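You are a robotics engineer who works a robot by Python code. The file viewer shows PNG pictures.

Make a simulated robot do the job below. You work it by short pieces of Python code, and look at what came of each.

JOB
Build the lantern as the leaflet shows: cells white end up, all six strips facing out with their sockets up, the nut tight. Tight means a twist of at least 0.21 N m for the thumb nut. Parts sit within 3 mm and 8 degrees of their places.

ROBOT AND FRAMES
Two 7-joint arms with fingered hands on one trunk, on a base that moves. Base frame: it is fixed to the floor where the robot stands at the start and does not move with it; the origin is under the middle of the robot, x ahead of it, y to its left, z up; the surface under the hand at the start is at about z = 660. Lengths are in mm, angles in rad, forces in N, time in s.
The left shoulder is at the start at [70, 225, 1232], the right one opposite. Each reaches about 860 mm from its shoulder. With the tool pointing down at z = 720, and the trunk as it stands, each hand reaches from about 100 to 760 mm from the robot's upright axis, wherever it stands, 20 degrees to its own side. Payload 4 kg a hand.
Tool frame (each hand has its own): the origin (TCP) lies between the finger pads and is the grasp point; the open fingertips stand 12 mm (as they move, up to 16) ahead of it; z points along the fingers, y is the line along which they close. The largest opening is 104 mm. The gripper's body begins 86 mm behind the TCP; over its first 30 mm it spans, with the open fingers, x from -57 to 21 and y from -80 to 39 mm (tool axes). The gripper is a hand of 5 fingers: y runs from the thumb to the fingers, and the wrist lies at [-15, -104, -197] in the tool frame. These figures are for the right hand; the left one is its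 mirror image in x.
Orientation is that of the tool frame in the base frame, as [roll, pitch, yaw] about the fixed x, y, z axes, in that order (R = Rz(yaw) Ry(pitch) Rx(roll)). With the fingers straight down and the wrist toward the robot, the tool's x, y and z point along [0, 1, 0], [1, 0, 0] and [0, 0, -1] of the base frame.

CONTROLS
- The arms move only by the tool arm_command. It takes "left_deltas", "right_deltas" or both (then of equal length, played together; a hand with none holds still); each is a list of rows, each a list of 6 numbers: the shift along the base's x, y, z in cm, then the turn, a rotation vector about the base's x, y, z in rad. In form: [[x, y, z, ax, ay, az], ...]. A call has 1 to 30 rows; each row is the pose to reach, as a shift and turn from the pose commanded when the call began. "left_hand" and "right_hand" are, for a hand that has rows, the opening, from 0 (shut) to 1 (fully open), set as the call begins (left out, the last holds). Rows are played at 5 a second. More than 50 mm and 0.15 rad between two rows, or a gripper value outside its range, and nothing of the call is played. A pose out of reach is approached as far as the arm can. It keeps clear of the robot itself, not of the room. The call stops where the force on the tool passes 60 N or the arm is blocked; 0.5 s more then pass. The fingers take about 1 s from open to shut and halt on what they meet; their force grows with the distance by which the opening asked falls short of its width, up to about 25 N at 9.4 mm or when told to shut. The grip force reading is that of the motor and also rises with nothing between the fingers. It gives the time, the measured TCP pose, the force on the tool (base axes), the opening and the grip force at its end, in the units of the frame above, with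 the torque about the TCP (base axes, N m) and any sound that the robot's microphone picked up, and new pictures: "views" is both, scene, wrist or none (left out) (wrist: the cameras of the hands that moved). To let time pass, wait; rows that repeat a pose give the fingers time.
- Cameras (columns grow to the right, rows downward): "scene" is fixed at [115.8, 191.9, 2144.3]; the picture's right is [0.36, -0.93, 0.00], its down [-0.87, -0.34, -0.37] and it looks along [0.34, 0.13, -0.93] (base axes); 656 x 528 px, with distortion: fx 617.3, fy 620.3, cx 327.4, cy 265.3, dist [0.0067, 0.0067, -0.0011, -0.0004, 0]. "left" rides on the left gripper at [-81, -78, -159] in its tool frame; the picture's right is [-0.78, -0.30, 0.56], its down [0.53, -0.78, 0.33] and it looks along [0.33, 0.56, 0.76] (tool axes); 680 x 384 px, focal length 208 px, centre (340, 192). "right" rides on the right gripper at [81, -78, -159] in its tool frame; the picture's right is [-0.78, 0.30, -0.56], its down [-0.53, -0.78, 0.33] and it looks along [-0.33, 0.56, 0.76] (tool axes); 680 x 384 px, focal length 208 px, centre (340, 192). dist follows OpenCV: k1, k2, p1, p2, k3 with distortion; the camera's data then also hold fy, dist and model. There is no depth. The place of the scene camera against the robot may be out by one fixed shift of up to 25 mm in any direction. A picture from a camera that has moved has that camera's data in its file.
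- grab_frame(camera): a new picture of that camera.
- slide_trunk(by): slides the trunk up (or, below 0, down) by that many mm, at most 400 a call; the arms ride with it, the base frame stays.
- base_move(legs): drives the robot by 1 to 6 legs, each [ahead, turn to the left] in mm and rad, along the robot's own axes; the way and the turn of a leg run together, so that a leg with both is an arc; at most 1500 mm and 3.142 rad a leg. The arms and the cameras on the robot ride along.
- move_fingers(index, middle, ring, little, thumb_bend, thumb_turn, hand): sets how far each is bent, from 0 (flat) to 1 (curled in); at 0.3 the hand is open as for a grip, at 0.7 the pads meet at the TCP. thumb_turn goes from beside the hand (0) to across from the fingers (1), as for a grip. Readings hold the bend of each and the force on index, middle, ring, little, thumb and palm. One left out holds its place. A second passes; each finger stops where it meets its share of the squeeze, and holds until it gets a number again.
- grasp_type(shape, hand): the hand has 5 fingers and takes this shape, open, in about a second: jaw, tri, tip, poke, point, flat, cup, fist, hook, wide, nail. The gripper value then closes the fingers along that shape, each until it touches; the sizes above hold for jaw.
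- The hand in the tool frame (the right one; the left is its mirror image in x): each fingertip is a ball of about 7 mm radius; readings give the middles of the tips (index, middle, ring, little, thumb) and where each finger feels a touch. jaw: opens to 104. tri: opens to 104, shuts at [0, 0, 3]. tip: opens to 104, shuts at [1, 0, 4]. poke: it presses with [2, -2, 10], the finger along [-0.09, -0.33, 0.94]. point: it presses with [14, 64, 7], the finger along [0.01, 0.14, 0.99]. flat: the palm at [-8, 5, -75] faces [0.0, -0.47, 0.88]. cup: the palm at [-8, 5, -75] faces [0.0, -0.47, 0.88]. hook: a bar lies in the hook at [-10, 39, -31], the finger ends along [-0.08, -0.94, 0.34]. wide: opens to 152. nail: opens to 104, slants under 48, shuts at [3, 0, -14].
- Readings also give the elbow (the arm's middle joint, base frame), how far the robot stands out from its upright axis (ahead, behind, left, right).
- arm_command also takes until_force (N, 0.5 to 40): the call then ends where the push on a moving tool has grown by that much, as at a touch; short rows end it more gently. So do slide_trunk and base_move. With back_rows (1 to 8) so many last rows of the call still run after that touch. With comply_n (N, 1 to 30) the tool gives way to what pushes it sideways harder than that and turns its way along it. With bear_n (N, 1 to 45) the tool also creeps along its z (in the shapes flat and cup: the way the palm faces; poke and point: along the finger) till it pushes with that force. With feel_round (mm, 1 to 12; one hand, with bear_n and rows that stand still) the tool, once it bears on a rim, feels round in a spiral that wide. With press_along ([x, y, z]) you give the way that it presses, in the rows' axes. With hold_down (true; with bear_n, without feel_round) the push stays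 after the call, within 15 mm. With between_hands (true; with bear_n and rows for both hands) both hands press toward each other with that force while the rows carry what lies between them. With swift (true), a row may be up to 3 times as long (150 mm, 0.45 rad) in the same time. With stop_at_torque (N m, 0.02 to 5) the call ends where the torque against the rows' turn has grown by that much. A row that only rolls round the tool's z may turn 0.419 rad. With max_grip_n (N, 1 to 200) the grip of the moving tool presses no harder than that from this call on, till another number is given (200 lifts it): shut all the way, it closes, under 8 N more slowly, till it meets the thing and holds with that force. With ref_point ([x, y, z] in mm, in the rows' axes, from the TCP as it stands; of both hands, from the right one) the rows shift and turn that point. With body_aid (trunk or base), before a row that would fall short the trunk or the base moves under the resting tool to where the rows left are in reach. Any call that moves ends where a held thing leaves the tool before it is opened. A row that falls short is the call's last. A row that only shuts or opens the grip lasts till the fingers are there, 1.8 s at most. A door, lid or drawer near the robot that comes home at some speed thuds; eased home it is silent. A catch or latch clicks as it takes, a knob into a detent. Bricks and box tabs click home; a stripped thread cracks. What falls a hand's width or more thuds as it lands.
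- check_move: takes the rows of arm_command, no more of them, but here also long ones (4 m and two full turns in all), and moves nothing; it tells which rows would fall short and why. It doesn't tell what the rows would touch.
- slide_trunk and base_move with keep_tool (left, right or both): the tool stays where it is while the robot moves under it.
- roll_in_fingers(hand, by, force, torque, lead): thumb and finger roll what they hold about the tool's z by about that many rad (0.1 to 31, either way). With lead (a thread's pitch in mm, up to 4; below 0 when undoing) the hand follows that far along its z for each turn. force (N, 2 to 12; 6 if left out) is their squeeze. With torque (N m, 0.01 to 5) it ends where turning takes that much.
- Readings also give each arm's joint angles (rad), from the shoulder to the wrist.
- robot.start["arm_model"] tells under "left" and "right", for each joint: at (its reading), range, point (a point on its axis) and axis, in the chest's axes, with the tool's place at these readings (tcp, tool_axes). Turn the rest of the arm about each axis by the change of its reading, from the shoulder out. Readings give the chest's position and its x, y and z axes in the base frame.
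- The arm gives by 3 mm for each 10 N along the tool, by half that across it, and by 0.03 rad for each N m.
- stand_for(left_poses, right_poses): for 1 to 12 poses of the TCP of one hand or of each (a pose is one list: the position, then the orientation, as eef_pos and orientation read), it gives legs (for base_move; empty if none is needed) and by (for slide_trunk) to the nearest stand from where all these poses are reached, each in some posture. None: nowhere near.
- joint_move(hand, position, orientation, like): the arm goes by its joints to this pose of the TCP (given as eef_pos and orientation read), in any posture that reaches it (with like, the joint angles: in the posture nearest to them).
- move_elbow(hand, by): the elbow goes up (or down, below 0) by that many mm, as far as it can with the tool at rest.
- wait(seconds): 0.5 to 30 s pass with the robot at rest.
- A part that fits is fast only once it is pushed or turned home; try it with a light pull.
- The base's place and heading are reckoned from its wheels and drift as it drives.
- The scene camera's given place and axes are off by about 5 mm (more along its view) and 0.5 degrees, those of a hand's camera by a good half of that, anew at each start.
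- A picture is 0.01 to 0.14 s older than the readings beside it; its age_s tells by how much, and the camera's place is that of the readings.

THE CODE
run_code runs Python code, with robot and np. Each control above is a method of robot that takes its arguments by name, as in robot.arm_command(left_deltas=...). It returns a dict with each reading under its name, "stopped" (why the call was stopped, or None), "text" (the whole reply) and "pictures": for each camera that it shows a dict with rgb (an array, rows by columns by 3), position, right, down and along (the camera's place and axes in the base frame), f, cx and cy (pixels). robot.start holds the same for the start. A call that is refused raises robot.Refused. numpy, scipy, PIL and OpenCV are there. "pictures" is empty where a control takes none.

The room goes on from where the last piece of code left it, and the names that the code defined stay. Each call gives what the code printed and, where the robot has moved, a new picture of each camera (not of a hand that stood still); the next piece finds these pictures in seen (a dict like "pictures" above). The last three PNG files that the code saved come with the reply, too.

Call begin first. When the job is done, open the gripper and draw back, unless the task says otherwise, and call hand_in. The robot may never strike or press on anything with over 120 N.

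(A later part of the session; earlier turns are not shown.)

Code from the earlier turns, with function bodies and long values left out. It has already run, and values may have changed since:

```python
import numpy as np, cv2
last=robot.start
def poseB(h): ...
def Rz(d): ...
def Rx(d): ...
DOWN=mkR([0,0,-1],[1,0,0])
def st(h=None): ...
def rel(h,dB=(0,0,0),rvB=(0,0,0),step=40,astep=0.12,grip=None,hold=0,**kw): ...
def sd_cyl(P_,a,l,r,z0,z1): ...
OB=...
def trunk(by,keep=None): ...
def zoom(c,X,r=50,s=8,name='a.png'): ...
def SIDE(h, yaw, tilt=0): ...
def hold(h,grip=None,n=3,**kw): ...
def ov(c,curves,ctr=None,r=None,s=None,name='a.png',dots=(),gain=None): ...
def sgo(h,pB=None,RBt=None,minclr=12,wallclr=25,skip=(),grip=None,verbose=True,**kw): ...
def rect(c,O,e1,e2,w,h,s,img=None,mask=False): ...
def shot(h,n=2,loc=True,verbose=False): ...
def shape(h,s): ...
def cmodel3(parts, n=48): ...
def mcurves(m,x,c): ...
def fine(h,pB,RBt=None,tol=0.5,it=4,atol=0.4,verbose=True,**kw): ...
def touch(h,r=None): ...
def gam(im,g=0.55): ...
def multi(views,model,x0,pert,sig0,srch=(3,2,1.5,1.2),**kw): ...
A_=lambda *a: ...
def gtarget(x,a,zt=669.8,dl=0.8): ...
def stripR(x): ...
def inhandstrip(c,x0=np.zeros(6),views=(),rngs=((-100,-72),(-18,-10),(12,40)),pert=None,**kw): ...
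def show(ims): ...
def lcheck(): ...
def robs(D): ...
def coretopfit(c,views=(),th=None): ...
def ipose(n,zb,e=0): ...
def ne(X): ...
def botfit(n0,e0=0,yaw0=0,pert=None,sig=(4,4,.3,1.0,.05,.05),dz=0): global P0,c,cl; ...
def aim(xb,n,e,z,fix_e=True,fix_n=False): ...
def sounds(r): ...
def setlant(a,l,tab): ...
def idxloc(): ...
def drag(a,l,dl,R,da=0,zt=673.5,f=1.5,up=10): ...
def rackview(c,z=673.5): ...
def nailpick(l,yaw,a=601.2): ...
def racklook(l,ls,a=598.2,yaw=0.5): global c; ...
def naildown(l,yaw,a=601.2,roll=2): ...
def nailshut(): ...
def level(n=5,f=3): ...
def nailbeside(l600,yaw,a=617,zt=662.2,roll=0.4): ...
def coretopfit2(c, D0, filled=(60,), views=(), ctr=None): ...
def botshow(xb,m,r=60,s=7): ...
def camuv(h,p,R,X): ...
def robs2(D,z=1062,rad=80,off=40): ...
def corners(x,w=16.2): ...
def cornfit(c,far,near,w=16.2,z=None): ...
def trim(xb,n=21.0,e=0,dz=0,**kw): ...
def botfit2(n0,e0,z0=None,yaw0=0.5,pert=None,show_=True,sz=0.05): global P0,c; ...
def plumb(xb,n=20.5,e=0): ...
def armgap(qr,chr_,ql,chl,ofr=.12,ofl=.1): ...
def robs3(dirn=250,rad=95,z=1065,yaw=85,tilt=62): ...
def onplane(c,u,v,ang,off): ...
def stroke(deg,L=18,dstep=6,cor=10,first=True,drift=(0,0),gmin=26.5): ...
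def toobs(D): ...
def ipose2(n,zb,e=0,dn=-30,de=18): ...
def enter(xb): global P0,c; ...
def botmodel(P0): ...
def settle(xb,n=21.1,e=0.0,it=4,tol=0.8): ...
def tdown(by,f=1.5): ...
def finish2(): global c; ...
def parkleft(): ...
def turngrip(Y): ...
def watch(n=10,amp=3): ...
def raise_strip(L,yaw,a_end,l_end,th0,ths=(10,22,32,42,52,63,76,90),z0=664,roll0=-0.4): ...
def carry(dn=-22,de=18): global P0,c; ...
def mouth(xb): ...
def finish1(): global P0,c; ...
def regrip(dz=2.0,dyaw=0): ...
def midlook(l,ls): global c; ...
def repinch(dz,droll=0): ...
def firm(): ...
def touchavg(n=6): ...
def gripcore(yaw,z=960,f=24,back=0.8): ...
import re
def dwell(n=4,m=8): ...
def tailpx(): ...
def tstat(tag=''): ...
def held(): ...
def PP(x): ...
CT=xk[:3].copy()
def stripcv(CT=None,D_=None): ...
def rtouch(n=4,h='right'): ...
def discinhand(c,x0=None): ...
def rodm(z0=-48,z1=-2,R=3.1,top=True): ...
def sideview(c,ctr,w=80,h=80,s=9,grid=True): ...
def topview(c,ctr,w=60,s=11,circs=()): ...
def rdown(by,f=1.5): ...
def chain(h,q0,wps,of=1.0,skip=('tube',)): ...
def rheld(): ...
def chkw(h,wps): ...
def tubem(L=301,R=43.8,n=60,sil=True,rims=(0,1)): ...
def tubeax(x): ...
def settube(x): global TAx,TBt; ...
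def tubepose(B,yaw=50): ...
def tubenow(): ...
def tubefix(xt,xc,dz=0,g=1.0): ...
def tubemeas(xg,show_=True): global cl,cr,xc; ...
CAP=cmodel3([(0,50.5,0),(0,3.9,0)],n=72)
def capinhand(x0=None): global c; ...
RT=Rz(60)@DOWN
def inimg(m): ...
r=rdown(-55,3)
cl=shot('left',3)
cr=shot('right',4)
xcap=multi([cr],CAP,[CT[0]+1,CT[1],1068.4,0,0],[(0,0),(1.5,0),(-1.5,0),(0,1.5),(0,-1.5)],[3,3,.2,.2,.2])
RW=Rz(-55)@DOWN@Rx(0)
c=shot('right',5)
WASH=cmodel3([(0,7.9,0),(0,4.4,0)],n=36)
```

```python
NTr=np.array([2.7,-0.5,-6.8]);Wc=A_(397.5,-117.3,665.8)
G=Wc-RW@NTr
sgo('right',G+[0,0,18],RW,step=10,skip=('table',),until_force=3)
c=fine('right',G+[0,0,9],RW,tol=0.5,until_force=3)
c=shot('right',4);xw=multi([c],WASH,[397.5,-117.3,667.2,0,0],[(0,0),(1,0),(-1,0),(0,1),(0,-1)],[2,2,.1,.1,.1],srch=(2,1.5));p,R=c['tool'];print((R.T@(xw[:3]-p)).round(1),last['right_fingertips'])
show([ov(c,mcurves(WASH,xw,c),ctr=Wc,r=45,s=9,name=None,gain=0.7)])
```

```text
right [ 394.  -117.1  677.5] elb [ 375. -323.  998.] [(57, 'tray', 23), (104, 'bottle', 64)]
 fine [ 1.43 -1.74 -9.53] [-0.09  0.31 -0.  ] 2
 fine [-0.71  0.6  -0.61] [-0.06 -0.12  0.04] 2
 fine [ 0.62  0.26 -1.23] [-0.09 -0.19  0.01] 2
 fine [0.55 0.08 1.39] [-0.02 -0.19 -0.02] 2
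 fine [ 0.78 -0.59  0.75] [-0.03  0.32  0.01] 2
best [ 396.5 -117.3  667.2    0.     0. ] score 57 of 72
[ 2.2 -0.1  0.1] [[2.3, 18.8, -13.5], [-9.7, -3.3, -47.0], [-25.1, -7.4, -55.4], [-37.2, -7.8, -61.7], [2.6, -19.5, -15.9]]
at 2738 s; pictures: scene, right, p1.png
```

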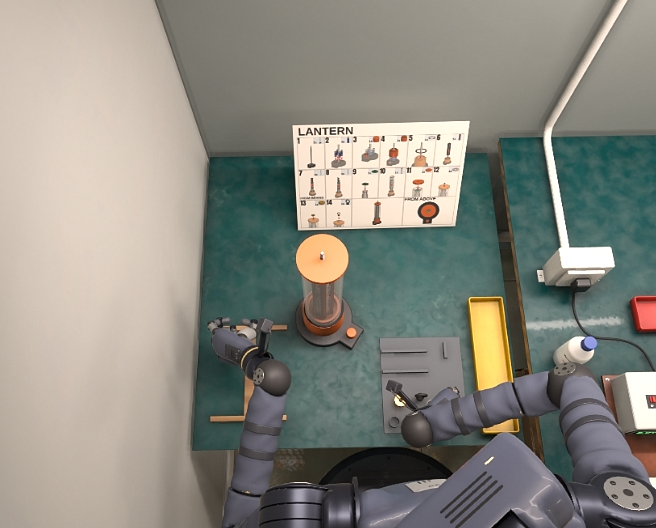

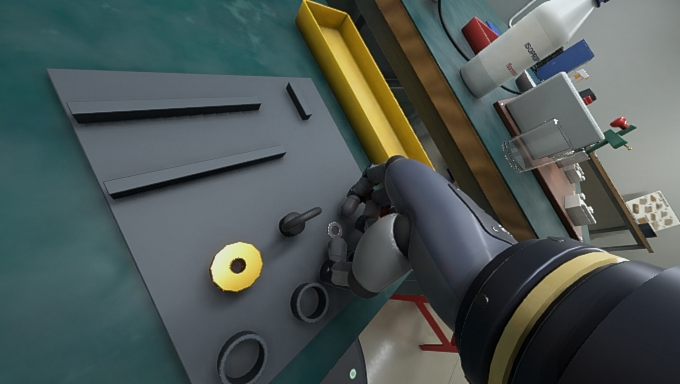

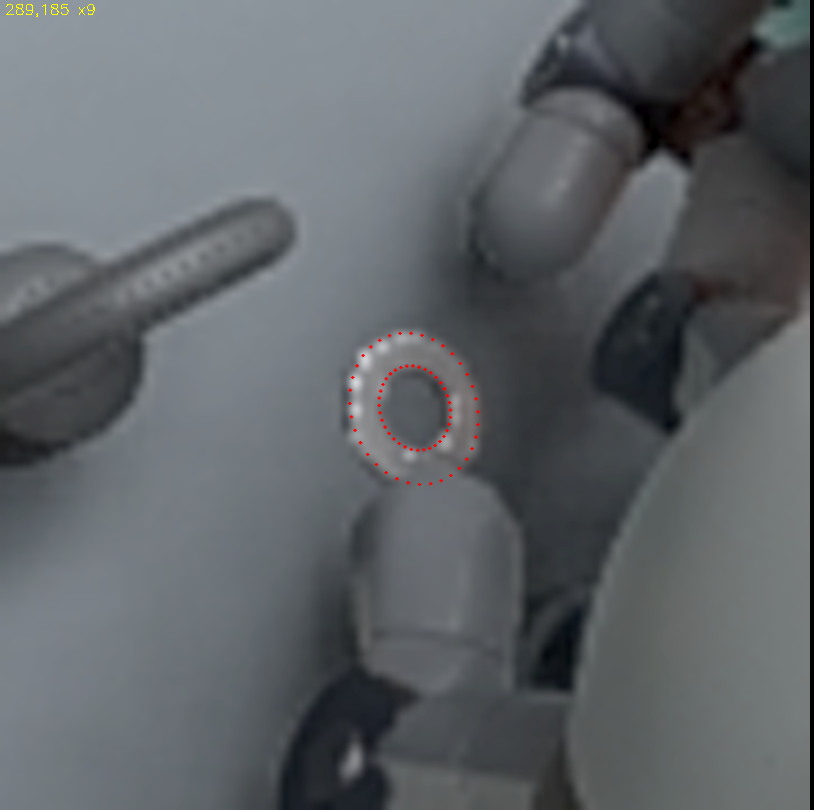

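```python
import inspect
st();touch('right')
c=shot('right',3)
print(c['tool'][0],G,Wc)
show([gam(c['rgb']),gam(zoom(c,Wc,45,9,None))])
```

```text
left B [570.57 340.14 850.5 ] z [0.707, -0.064, -0.705] y [0.088, 0.996, -0.001] F [ 0.76  0.01 -0.2 ] T [-0.01, -0.02, -0.01] gap 23.2 gf 0.1 ff [0.0, 0.1, 0.0, 0.0, 0.0, 0.0] elb [109.89 308.61 925.2 ] q [-0.21, 0.38, -0.05, 2.06, -0.43, -1.23, 2.04]
right B [ 395.19 -118.43  667.4 ] z [0.007, -0.001, -1.0] y [0.574, -0.819, 0.005] F [-0.89  0.47 -0.5 ] T [-0.01, 0.0, -0.02] gap 24.0 gf 0.0 ff [0.0, 0.0, 0.0, 0.1, 0.1, 0.1] elb [ 375.29 -318.65  998.3 ] q [0.8, 0.22, -2.02, 1.66, 0.45, -1.78, 2.79]
[] gap 24.0 ff [0.0, 0.0, 0.0, 0.1, 0.1, 0.1] tips [2.3, 18.8, -13.5] [2.6, -19.5, -15.9]
[ 394.8  -118.67  667.25] [ 395.58 -119.26  659.  ] [ 397.5 -117.3  665.8]
at 2738 s; pictures: p2.png
```

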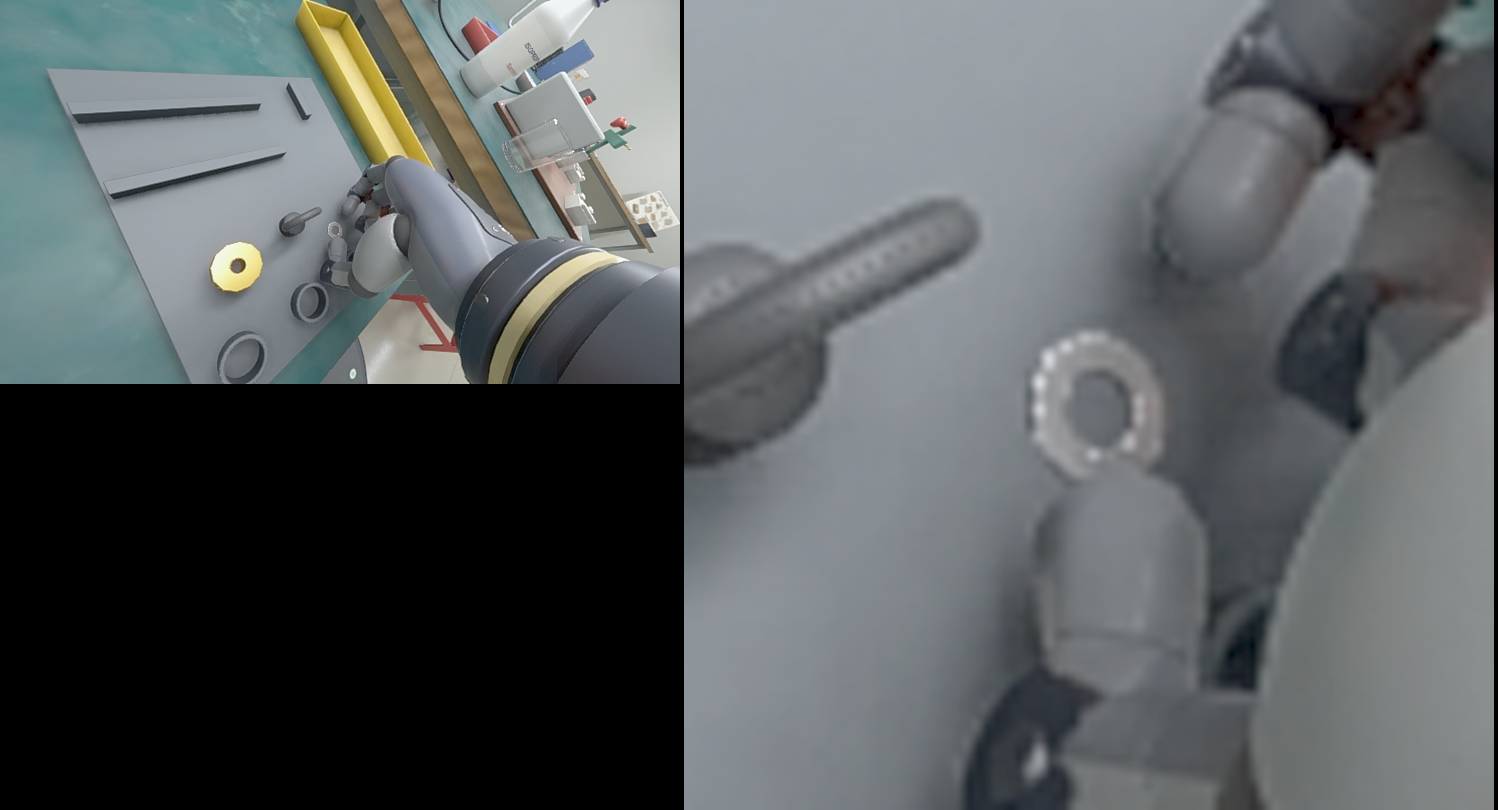

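```python
r=rel('right',(0,0,-12),step=2,until_force=2.5)
st('right');touch('right')
c=shot('right',3)
print(c['tool'][0])
show([gam(zoom(c,Wc,45,9,None))])
```

```text
>> stopped in row 6 (right hand): the force on the tool changed by as much as was asked; the commanded pose now lies on the row's line, as far along as the tool got
right B [ 395.38 -117.43  659.3 ] z [0.007, -0.002, -1.0] y [0.574, -0.819, 0.006] F [ 0.63 -0.04  2.  ] T [-0.03, -0.05, 0.01] gap 23.5 gf 0.1 ff [2.0, 0.0, 0.0, 0.0, 0.0, 0.0] elb [ 371.88 -315.63  991.4 ] q [0.77, 0.22, -2.0, 1.64, 0.41, -1.78, 2.77]
['right_touch: [[5.3, 14.1, -7.3], -, -, -, -]'] gap 23.5 ff [2.0, 0.0, 0.0, 0.0, 0.0, 0.0] tips [2.9, 18.6, -14.5] [3.1, -18.5, -15.3]
[ 394.94 -118.1   659.29]
at 2740 s; pictures: scene, right, p3.png
```

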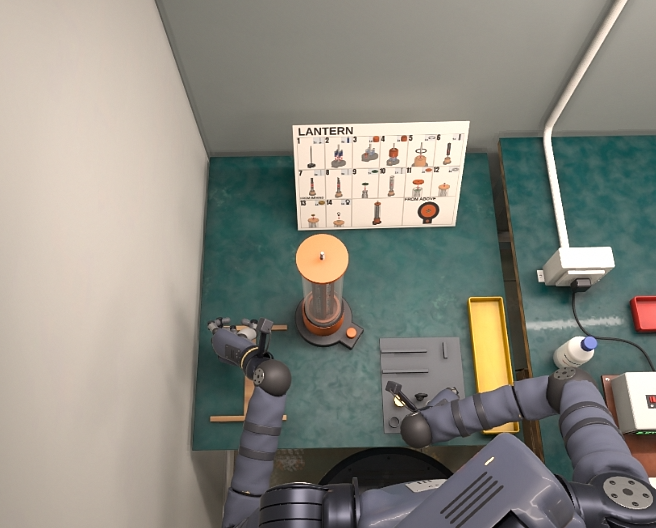

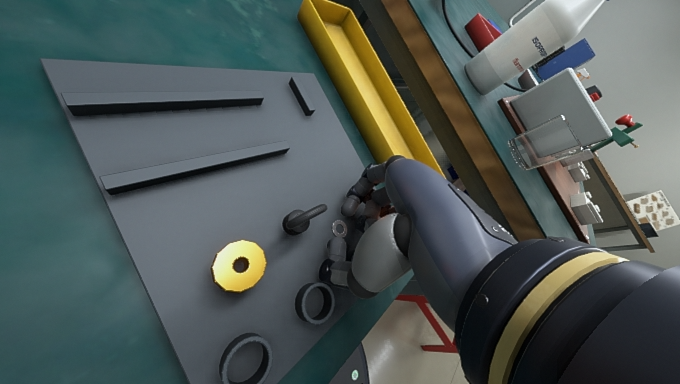

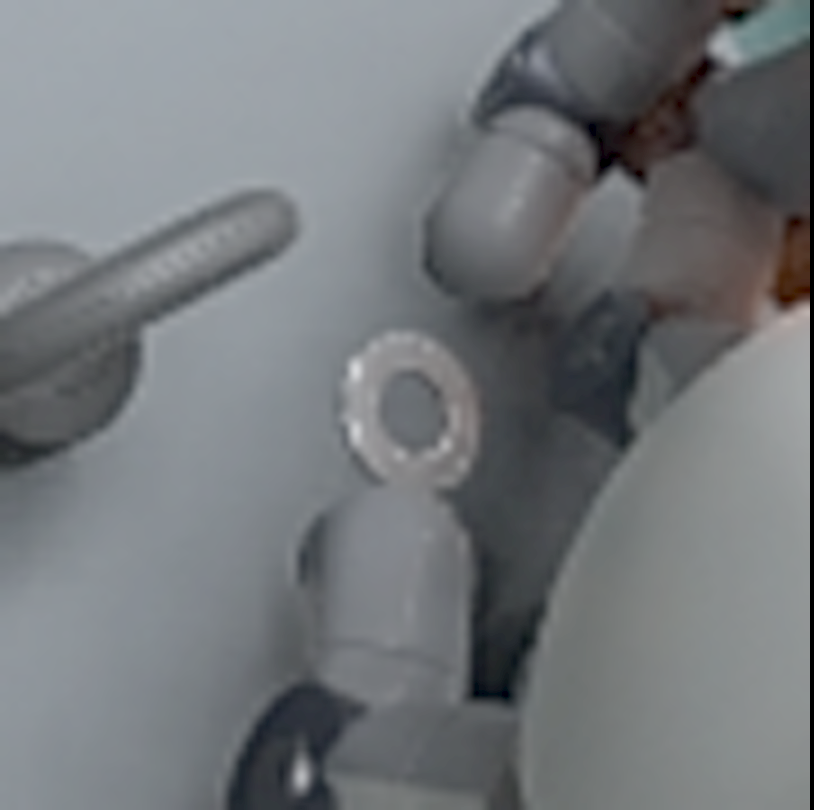

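```python
r=hold('right',None,3,bear_n=3)
st('right');touch('right')
r=hold('right',0.085,6,bear_n=3,max_grip_n=5)
st('right');touch('right')
c=shot('right',3)
print(c['tool'][0])
show([gam(zoom(c,Wc,45,9,None))])
```

```text
right B [ 395.68 -117.23  659.6 ] z [0.007, -0.002, -1.0] y [0.574, -0.819, 0.006] F [ 0.55 -0.23  2.8 ] T [-0.02, -0.03, -0.01] gap 22.8 gf 0.2 ff [2.8, 0.0, 0.0, 0.0, 0.1, 0.0] elb [ 371.88 -315.63  991.4 ] q [0.77, 0.22, -2.0, 1.64, 0.41, -1.78, 2.77]
['right_touch: [[5.7, 13.8, -6.5], -, -, -, -]'] gap 22.8 ff [2.8, 0.0, 0.0, 0.0, 0.1, 0.0] tips [2.0, 18.9, -15.0] [3.1, -18.5, -15.3]
right B [ 395.59 -117.73  659.6 ] z [0.007, -0.002, -1.0] y [0.574, -0.819, 0.006] F [-0.37  0.15  4.3 ] T [-0.04, -0.05, 0.05] gap 9.7 gf 2.8 ff [6.6, 0.0, 0.1, 0.0, 4.2, 0.1] elb [ 367.32 -318.83  993.1 ] q [0.77, 0.23, -2.0, 1.64, 0.41, -1.78, 2.77]
['right_touch: [[2.6, 9.5, -7.1], -, -, -, [1.0, -9.5, -7.2]]'] gap 9.7 ff [6.6, 0.0, 0.1, 0.0, 4.2, 0.1] tips [2.8, 11.0, -14.7] [3.3, -13.7, -15.7]
[ 395.12 -118.4   659.55]
at 2743 s; pictures: scene, right, p4.png
```

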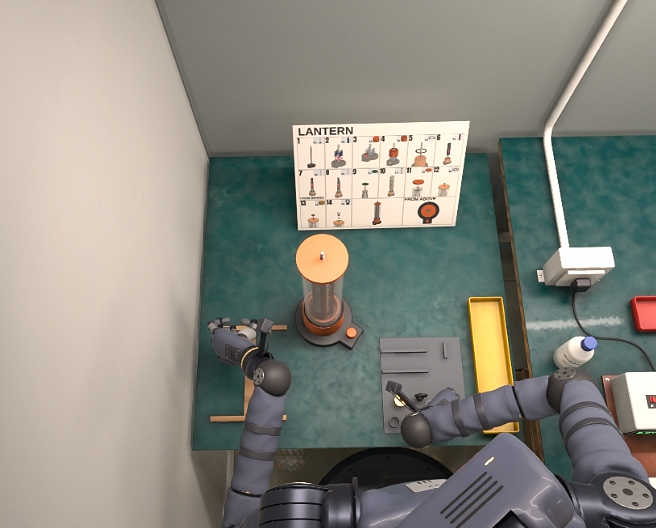

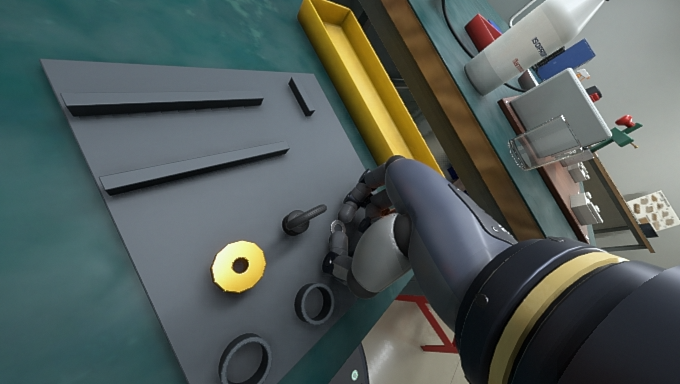

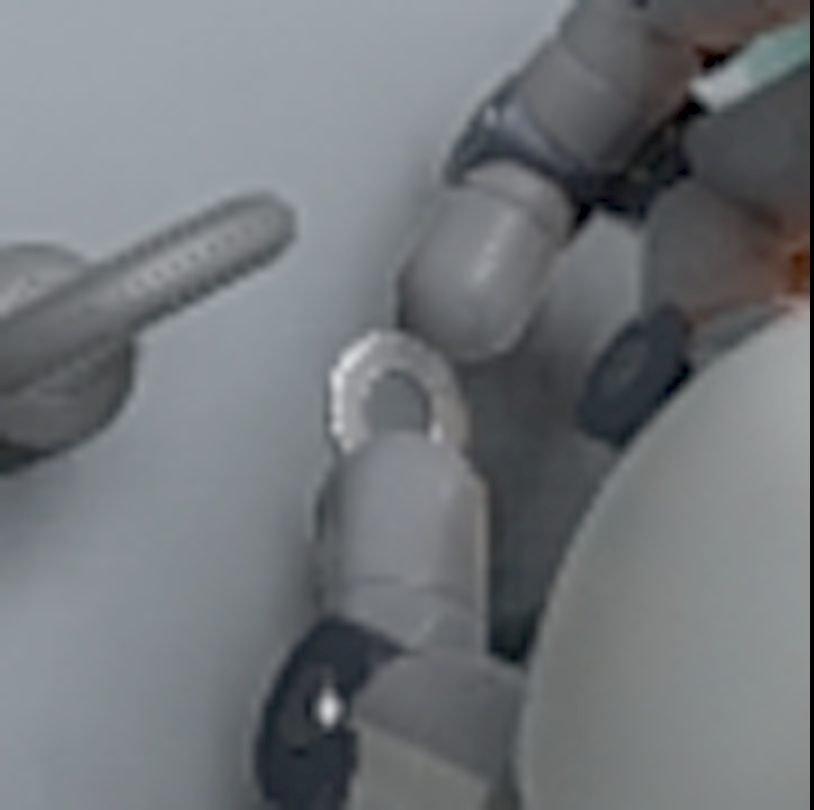

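```python
r=rel('right',(0,0,16),step=8,hold=1)
st('right');touch('right')
rtouch(3)
c=shot('right',3)
print(c['tool'][0])
p,R=c['tool']
show([gam(zoom(c,p+R@A_(2.5,0,-7),45,9,None))])
```

```text
right B [ 396.5  -119.19  673.8 ] z [0.007, -0.001, -1.0] y [0.574, -0.819, 0.005] F [-0.74  0.3  -0.9 ] T [-0.01, 0.0, -0.01] gap 9.6 gf 1.7 ff [2.2, 0.0, 0.1, 0.0, 2.3, 0.0] elb [ 372.33 -322.95  994.5 ] q [0.78, 0.24, -1.98, 1.69, 0.42, -1.81, 2.76]
['right_touch: [[-0.7, 5.8, -8.2], -, -, -, [-0.6, -9.4, -7.7]]'] gap 9.6 ff [2.2, 0.0, 0.1, 0.0, 2.3, 0.0] tips [3.0, 11.3, -12.6] [3.3, -13.7, -15.7]
[[0.2, 6.4, -7.9], [0.7, -8.6, -8.1]] 9.6 1.3 [2.2, 0.1, 0.1, 0.1, 2.2, 0.1]
[ 396.24 -119.4   673.79]
at 2746 s; pictures: scene, right, p5.png
```

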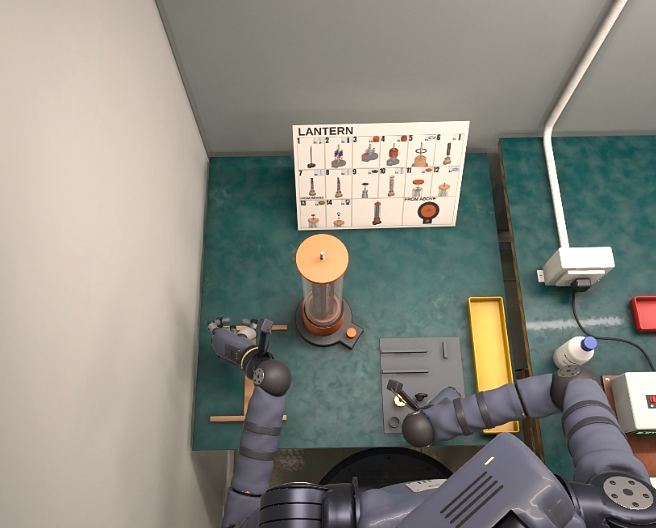

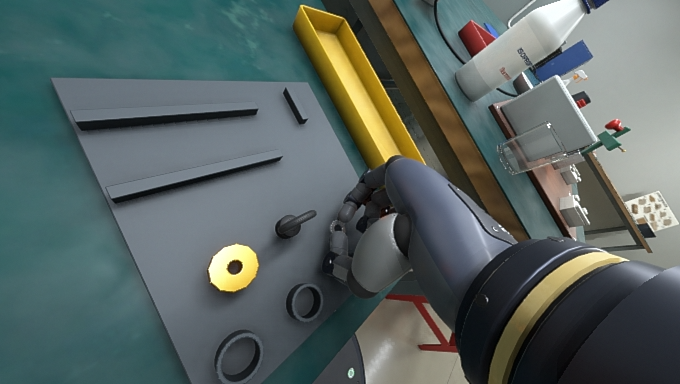

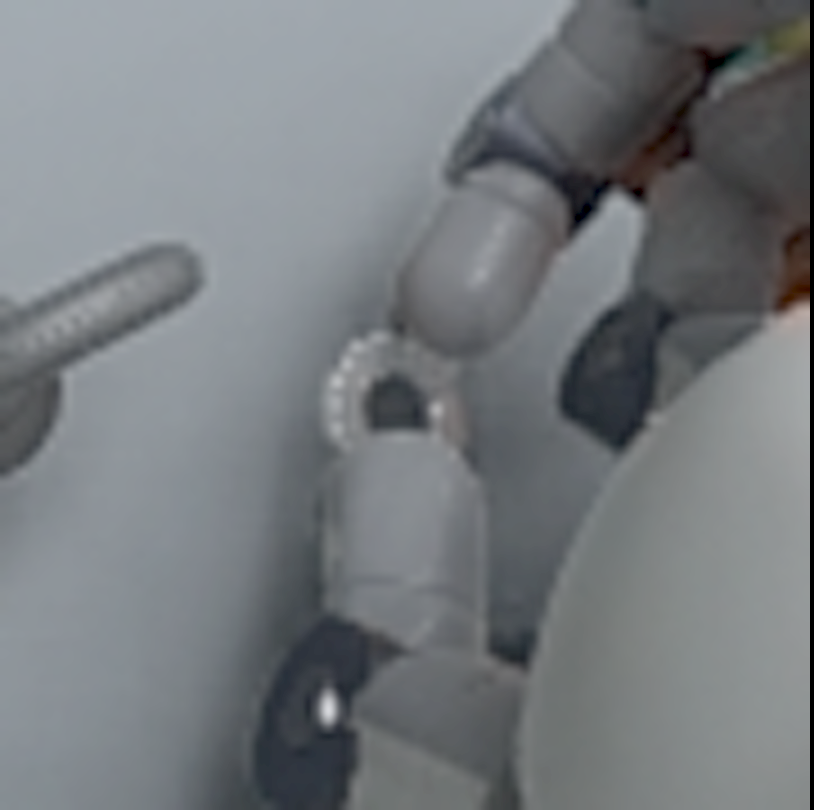

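```python
r=rel('right',(0,0,100),step=10,hold=1)
st('right');touch('right');print(last['right_fingertips'])
import linecache
ks=sorted([k for k in linecache.cache if k.startswith('code')],key=lambda k:int(re.findall(r'\d+',k)[0]))
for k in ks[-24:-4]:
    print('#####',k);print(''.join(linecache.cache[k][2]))
```

```text
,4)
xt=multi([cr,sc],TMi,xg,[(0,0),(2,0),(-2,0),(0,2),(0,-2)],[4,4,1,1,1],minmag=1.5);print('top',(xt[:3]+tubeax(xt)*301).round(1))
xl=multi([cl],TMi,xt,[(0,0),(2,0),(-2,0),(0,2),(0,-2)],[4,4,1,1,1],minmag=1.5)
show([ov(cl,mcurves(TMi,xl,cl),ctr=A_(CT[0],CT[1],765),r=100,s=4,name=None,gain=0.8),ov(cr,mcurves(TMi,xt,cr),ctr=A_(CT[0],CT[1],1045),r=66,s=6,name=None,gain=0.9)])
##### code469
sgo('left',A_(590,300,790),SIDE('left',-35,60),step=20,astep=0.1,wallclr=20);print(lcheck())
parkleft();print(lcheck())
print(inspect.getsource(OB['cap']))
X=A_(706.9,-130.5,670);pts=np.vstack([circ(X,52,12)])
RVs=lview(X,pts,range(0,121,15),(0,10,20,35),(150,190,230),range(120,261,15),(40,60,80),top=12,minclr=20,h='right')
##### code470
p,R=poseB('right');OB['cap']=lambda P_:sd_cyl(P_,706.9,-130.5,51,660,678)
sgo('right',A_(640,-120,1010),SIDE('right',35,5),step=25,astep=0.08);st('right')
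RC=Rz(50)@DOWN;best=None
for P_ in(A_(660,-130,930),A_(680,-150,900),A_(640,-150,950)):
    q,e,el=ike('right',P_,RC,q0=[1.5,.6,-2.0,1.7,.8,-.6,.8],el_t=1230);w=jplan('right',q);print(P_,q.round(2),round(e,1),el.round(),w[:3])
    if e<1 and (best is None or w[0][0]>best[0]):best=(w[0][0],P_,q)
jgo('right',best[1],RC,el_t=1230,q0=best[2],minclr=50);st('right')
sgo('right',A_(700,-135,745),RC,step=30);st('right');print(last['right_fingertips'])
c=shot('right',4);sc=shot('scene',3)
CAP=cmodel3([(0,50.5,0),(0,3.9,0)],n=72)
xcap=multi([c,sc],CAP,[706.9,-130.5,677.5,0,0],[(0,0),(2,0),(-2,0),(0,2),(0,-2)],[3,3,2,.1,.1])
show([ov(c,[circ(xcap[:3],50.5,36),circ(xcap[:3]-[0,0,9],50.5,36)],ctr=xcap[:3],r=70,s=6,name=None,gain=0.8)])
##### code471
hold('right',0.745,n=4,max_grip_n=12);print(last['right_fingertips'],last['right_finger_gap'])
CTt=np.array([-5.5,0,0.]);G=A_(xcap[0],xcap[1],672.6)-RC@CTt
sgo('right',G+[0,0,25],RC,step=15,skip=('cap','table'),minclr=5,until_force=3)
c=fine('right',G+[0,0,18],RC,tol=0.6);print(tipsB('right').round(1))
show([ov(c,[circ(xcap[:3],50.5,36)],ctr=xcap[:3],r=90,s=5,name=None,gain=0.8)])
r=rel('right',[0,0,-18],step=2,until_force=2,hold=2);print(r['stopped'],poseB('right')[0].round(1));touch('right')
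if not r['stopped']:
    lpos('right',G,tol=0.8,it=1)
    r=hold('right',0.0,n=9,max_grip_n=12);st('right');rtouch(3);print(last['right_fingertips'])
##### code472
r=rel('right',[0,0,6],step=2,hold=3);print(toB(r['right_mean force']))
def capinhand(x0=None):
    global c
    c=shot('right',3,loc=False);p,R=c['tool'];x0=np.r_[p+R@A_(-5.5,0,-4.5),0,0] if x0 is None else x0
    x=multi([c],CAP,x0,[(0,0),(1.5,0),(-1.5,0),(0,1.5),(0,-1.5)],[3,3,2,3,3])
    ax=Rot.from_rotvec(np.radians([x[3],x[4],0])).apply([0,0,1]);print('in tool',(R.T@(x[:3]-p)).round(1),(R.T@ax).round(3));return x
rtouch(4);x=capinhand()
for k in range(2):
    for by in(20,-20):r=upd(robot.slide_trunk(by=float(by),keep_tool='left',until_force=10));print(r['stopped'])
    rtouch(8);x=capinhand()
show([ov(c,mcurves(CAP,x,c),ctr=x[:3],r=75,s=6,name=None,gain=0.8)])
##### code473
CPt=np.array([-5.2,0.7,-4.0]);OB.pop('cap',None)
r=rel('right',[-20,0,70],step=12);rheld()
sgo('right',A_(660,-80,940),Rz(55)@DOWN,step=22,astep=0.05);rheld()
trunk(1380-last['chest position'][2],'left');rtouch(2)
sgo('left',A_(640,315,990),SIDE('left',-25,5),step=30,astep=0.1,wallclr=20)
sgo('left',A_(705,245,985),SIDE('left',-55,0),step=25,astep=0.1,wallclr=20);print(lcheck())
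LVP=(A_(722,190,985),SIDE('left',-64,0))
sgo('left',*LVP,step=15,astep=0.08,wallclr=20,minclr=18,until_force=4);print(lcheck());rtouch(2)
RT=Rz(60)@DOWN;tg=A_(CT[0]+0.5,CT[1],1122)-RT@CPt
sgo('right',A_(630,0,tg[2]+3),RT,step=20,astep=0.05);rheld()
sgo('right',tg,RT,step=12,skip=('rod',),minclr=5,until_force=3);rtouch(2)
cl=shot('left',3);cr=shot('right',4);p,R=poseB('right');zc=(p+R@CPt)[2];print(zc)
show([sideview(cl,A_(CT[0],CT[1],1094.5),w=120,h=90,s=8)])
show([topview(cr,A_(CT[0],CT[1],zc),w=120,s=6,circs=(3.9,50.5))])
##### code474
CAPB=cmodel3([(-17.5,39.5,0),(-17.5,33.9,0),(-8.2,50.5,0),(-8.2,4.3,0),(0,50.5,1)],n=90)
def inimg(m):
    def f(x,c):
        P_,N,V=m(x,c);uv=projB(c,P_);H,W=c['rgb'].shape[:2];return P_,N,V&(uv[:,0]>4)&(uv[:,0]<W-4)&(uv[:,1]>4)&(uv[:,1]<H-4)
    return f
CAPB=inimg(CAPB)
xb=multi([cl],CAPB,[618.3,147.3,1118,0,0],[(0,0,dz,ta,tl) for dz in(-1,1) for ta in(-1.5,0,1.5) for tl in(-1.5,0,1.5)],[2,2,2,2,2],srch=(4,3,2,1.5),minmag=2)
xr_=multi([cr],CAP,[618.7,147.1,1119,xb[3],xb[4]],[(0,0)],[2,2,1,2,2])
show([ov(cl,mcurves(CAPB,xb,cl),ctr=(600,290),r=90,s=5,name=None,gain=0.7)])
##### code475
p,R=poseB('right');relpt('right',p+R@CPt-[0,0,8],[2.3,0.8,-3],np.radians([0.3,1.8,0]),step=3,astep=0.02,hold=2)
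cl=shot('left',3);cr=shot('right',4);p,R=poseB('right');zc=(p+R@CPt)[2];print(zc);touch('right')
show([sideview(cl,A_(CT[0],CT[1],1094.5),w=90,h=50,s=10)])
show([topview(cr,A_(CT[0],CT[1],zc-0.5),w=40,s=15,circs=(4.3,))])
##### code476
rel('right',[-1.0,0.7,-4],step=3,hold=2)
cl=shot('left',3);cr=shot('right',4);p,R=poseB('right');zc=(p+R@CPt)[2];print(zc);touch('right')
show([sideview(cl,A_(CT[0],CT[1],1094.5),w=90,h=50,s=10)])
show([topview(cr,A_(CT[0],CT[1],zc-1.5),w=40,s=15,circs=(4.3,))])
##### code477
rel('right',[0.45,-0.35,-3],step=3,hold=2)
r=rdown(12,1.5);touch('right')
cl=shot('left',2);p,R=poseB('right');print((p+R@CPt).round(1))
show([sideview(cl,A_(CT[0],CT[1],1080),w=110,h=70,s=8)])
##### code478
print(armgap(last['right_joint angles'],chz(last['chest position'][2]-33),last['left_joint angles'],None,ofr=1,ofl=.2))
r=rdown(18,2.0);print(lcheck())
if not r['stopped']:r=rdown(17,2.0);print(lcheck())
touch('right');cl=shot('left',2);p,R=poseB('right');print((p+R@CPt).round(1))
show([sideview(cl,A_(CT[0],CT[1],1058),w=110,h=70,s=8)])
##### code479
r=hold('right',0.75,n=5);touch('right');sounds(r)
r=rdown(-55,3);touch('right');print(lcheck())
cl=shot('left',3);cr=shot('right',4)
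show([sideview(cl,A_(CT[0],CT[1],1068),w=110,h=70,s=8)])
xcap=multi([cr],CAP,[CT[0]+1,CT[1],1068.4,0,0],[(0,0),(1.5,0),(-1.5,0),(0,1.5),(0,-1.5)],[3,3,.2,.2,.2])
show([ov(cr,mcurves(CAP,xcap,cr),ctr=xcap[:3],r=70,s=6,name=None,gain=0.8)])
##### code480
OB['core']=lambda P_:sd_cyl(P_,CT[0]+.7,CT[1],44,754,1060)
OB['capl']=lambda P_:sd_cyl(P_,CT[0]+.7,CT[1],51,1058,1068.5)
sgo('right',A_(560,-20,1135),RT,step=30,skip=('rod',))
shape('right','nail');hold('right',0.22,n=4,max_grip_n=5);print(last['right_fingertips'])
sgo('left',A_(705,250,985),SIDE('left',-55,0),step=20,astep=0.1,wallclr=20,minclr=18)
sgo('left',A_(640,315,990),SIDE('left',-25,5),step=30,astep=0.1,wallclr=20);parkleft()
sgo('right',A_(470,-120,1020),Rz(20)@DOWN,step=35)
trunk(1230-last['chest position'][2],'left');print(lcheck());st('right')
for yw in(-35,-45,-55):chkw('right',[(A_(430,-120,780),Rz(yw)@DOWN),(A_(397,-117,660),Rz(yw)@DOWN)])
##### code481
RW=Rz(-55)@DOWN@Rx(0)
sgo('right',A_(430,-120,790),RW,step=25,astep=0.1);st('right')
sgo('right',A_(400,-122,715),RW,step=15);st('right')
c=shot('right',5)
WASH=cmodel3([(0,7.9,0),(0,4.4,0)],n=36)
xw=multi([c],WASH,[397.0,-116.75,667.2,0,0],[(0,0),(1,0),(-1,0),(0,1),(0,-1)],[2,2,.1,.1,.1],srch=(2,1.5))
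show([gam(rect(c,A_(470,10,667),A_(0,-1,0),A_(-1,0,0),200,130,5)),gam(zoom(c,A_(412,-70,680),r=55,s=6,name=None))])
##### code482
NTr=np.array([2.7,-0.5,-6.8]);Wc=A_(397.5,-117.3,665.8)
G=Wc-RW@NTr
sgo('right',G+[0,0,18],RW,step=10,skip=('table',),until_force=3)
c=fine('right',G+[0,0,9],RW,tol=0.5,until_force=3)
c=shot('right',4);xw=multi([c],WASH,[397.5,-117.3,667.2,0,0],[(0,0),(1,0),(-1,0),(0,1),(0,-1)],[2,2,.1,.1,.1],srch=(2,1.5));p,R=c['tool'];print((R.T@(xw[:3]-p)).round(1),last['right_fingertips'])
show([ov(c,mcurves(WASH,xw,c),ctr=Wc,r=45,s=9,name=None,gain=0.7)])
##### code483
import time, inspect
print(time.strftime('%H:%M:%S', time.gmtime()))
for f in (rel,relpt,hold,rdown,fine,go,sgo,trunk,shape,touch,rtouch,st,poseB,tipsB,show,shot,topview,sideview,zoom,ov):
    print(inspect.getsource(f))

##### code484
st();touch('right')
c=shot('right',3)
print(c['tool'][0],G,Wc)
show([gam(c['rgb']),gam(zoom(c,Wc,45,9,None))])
at 2748 s; pictures: scene, right
```

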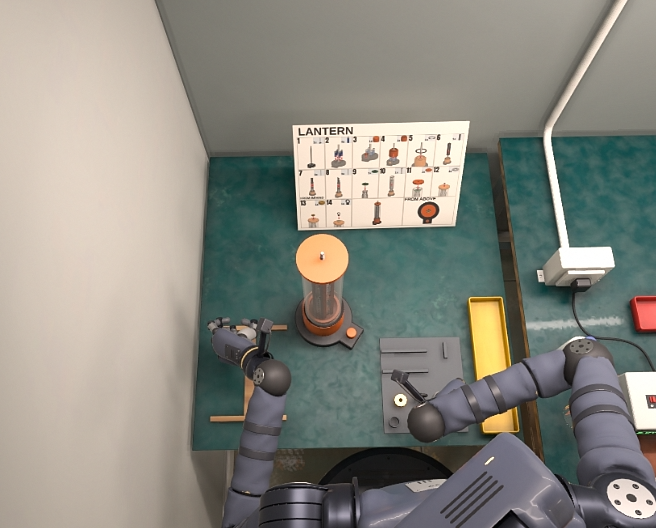

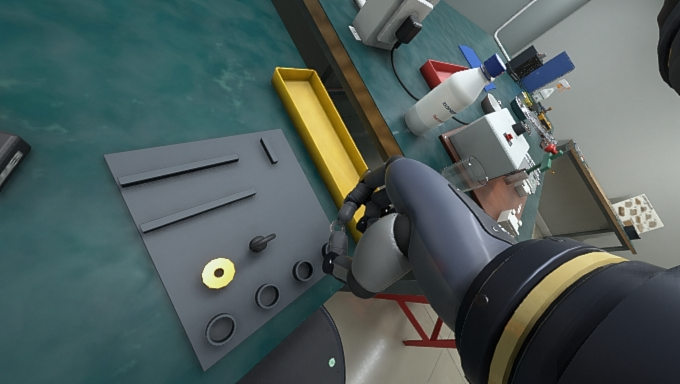

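```python
st('right');touch('right');print(last['right_fingertips'])
sgo('right',A_(440,-120,850),Rz(-40)@DOWN,step=15,astep=0.05);rtouch(2)
sgo('right',A_(470,-120,1020),Rz(20)@DOWN,step=15,astep=0.05);rtouch(2)
trunk(1380-last['chest position'][2],'left');rtouch(2);print(lcheck());st()
```

```text
right B [ 395.08 -118.17  773.9 ] z [0.005, 0.003, -1.0] y [0.575, -0.818, 0.001] F [-0.61  0.36 -0.1 ] T [0.01, 0.02, 0.01] gap 9.6 gf 2.0 ff [2.2, 0.0, 0.1, 0.0, 2.2, 0.0] elb [ 413.54 -331.07 1043.7 ] q [0.96, 0.27, -1.96, 1.99, 0.61, -2.01, 2.85]
['right_touch: [[-0.2, 5.8, -8.2], -, -, -, [0.2, -9.3, -8.2]]'] gap 9.6 ff [2.2, 0.0, 0.1, 0.0, 2.2, 0.0] tips [3.0, 11.3, -12.6] [3.3, -13.7, -15.7]
[[3.0, 11.3, -12.6], [-8.8, -2.9, -51.1], [-25.1, -7.1, -59.8], [-35.5, -6.9, -65.0], [3.3, -13.7, -15.7]]
right [ 442.1 -120.1  849.5] elb [ 442. -355. 1107.] [(171, 'bottle', 64), (174, 'capl', 51)]
[[1.2, 6.1, -8.0], [-0.2, -8.4, -8.6]] 9.6 1.4 [2.1, 0.0, 0.0, 0.0, 2.2, 0.0]
right [ 467.3 -121.  1022.1] elb [ 397. -475. 1271.] [(213, 'capl', 2), (220, 'core', 2)]
[[0.8, 5.9, -8.3], [0.7, -9.1, -7.8]] 9.6 1.6 [2.1, 0.0, 0.0, 0.1, 2.1, 0.0]
trunk None 1376.2
[[1.6, 6.2, -7.8], [1.4, -9.0, -7.9]] 9.6 2.1 [2.1, 0.1, 0.0, 0.0, 2.1, 0.0]
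[ 112.68  278.9  1060.3 ]
left B [570.79 340.15 850.5 ] z [0.707, -0.064, -0.705] y [0.088, 0.996, -0.001] F [ 1.35 -0.13 -0.8 ] T [-0.02, -0.03, 0.03] gap 23.2 gf 0.2 ff [0.1, 0.1, 0.1, 0.0, 0.0, 0.1] elb [ 112.68  278.9  1060.3 ] q [-0.19, 0.28, -0.1, 1.58, -0.7, -0.86, 2.34]
right B [ 467.97 -120.31 1168.2 ] z [0.003, -0.002, -1.0] y [0.94, 0.34, 0.002] F [ 0.63 -0.58  0.6 ] T [-0.04, -0.0, 0.01] gap 9.6 gf 2.1 ff [2.1, 0.1, 0.0, 0.0, 2.1, 0.0] elb [ 397.34 -477.98 1417.8 ] q [1.76, 0.76, -1.82, 2.49, 0.91, -1.3, 1.51]
at 2760 s; pictures: scene, right
```

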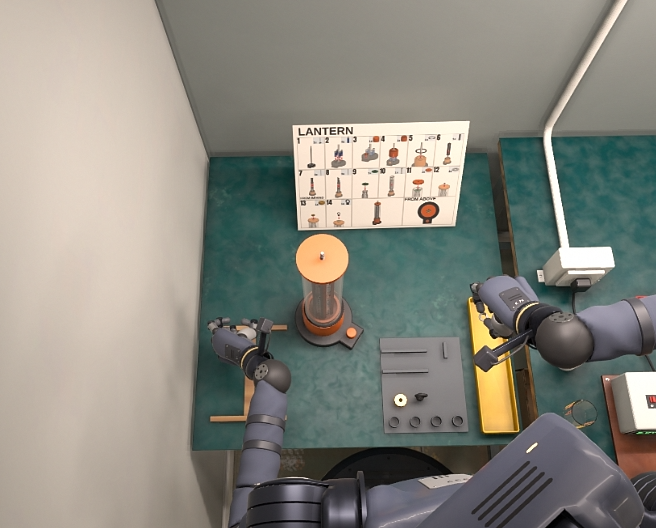

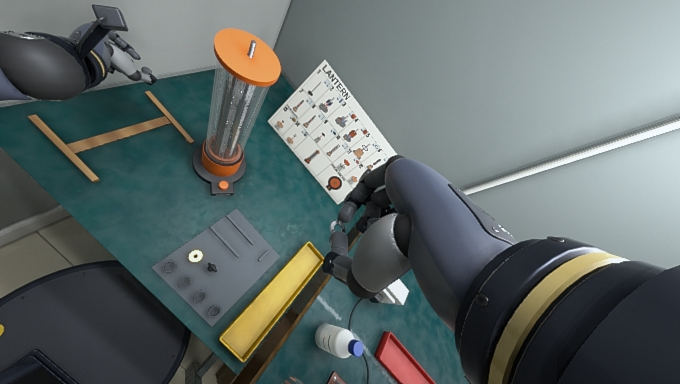

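```python
sgo('left',A_(640,315,1010),SIDE('left',-25,5),step=30,astep=0.1,wallclr=20);print(lcheck())
sgo('left',A_(705,245,1012),SIDE('left',-55,0),step=25,astep=0.1,wallclr=20);print(lcheck())
LVP2=(A_(722,190,1012),SIDE('left',-64,0))
sgo('left',*LVP2,step=15,astep=0.08,wallclr=20,minclr=18,until_force=4);print(lcheck());rtouch(2)
sgo('right',A_(560,-20,1140),RT,step=15,astep=0.05,skip=('rod',));rtouch(2)
cl=shot('left',3)
show([sideview(cl,A_(CT[0],CT[1],1094.5),w=120,h=90,s=8)])
```

```text
left [ 640.   313.3 1010.4] elb [ 115.  241. 1054.] [(70, 'wall', 41), (95, 'core', 34)]
[ 114.7   240.76 1053.9 ]
left [ 704.6  244.6 1013.5] elb [ 208.  311. 1076.] [(57, 'core', 34), (65, 'capl', 34)]
[ 208.48  311.35 1075.9 ]
left [ 722.1  190.3 1009.6] elb [ 243.  309. 1082.] [(29, 'core', 30), (42, 'capl', 30)]
[ 242.62  308.63 1081.6 ]
[[1.6, 6.2, -7.6], [1.0, -9.0, -8.4]] 9.6 1.2 [2.0, 0.1, 0.0, 0.0, 2.1, 0.0]
right [ 559.5  -19.7 1139.2] elb [ 444. -409. 1412.] [(125, 'capl', 6), (135, 'core', 6)]
[[0.6, 5.9, -8.4], [0.9, -9.3, -7.2]] 9.6 1.0 [2.1, 0.1, 0.1, 0.0, 2.1, 0.1]
e dir [-0.97 -0.25  0.  ] cam [ 579.8  300.4 1089.7] 13
at 2772 s; pictures: scene, right, left, p6.png
```

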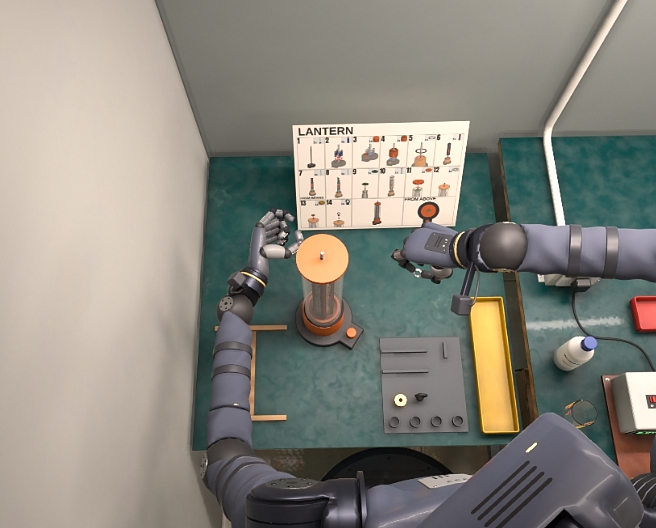

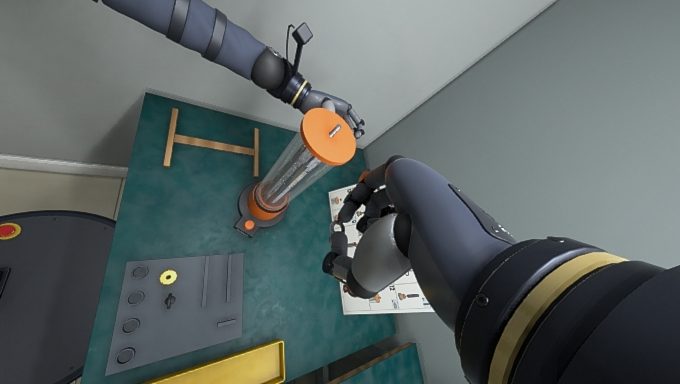

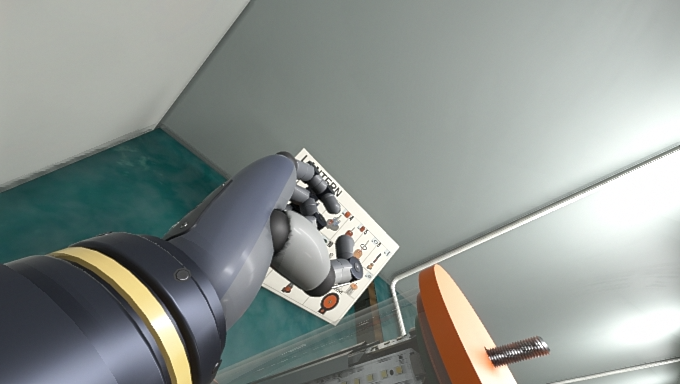

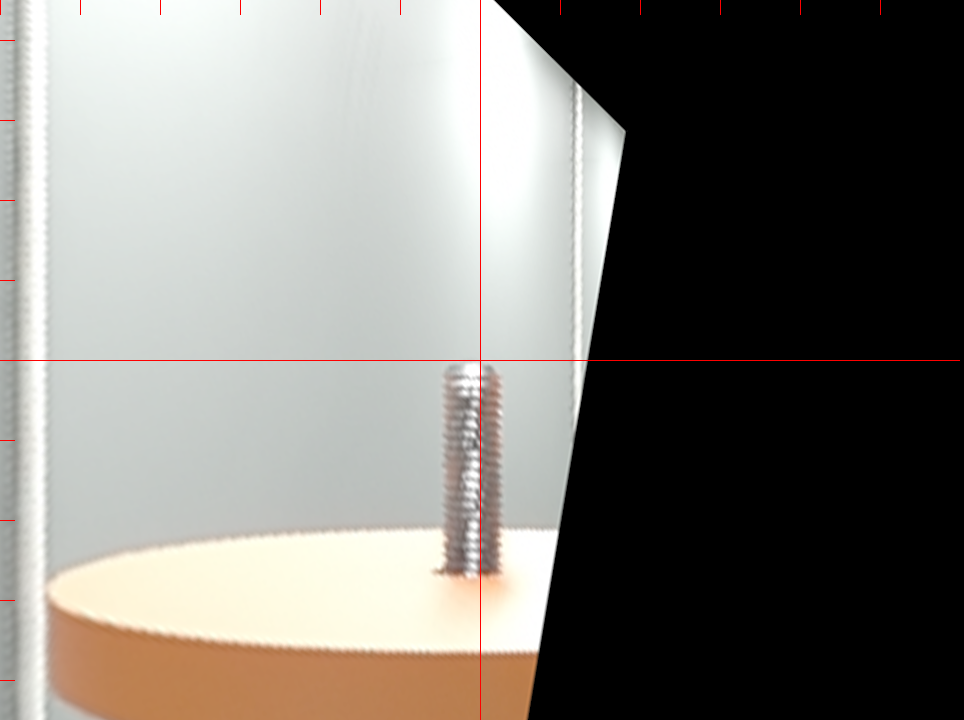

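```python
WPt=np.array([0.9,-1.4,-8.0])
tg=A_(CT[0]+1.1,CT[1]-0.35,1107)-RT@WPt
print(tg,armgap(last['right_joint angles'],None,last['left_joint angles'],None,ofr=.2,ofl=.2))
sgo('right',A_(610,70,1120),RT,step=15,astep=0.05,skip=('rod',));rtouch(1)
sgo('right',tg+[0,0,6],RT,step=10,skip=('rod',),minclr=5,until_force=3);rtouch(2)
print(armgap(last['right_joint angles'],None,last['left_joint angles'],None,ofr=.2,ofl=.2))
cl=shot('left',3);cr=shot('right',4);p,R=poseB('right');zc=(p+R@WPt)[2];print(p+R@WPt)
show([sideview(cl,A_(CT[0],CT[1],1094.5),w=70,h=70,s=11),topview(cr,A_(CT[0],CT[1],zc),w=50,s=15,circs=(4.4,7.9))])
```

```text
[ 621.95  148.55 1099.  ] (246, (np.int64(6), np.int64(34)))
right [ 610.8   70.3 1120. ] elb [ 475. -313. 1396.] [(45, 'capl', 6), (55, 'core', 6)]
[[1.2, 6.0, -8.4], [0.8, -8.6, -8.3]] 9.6 2.1 [2.1, 0.0, 0.1, 0.0, 2.1, 0.0]
right [ 621.1  149.2 1105. ] elb [ 483. -237. 1376.] [(26, 'capl', 6), (35, 'core', 6)]
[[1.0, 5.8, -7.8], [1.0, -8.7, -8.2]] 9.6 1.7 [2.1, 0.1, 0.1, 0.0, 2.1, 0.0]
(89, (np.int64(6), np.int64(30)))
[ 619.42  147.98 1113.1 ]
e dir [-0.97 -0.25  0.  ] cam [ 579.9  301.1 1089.8] 13
at 2779 s; pictures: scene, right, p0.png
```

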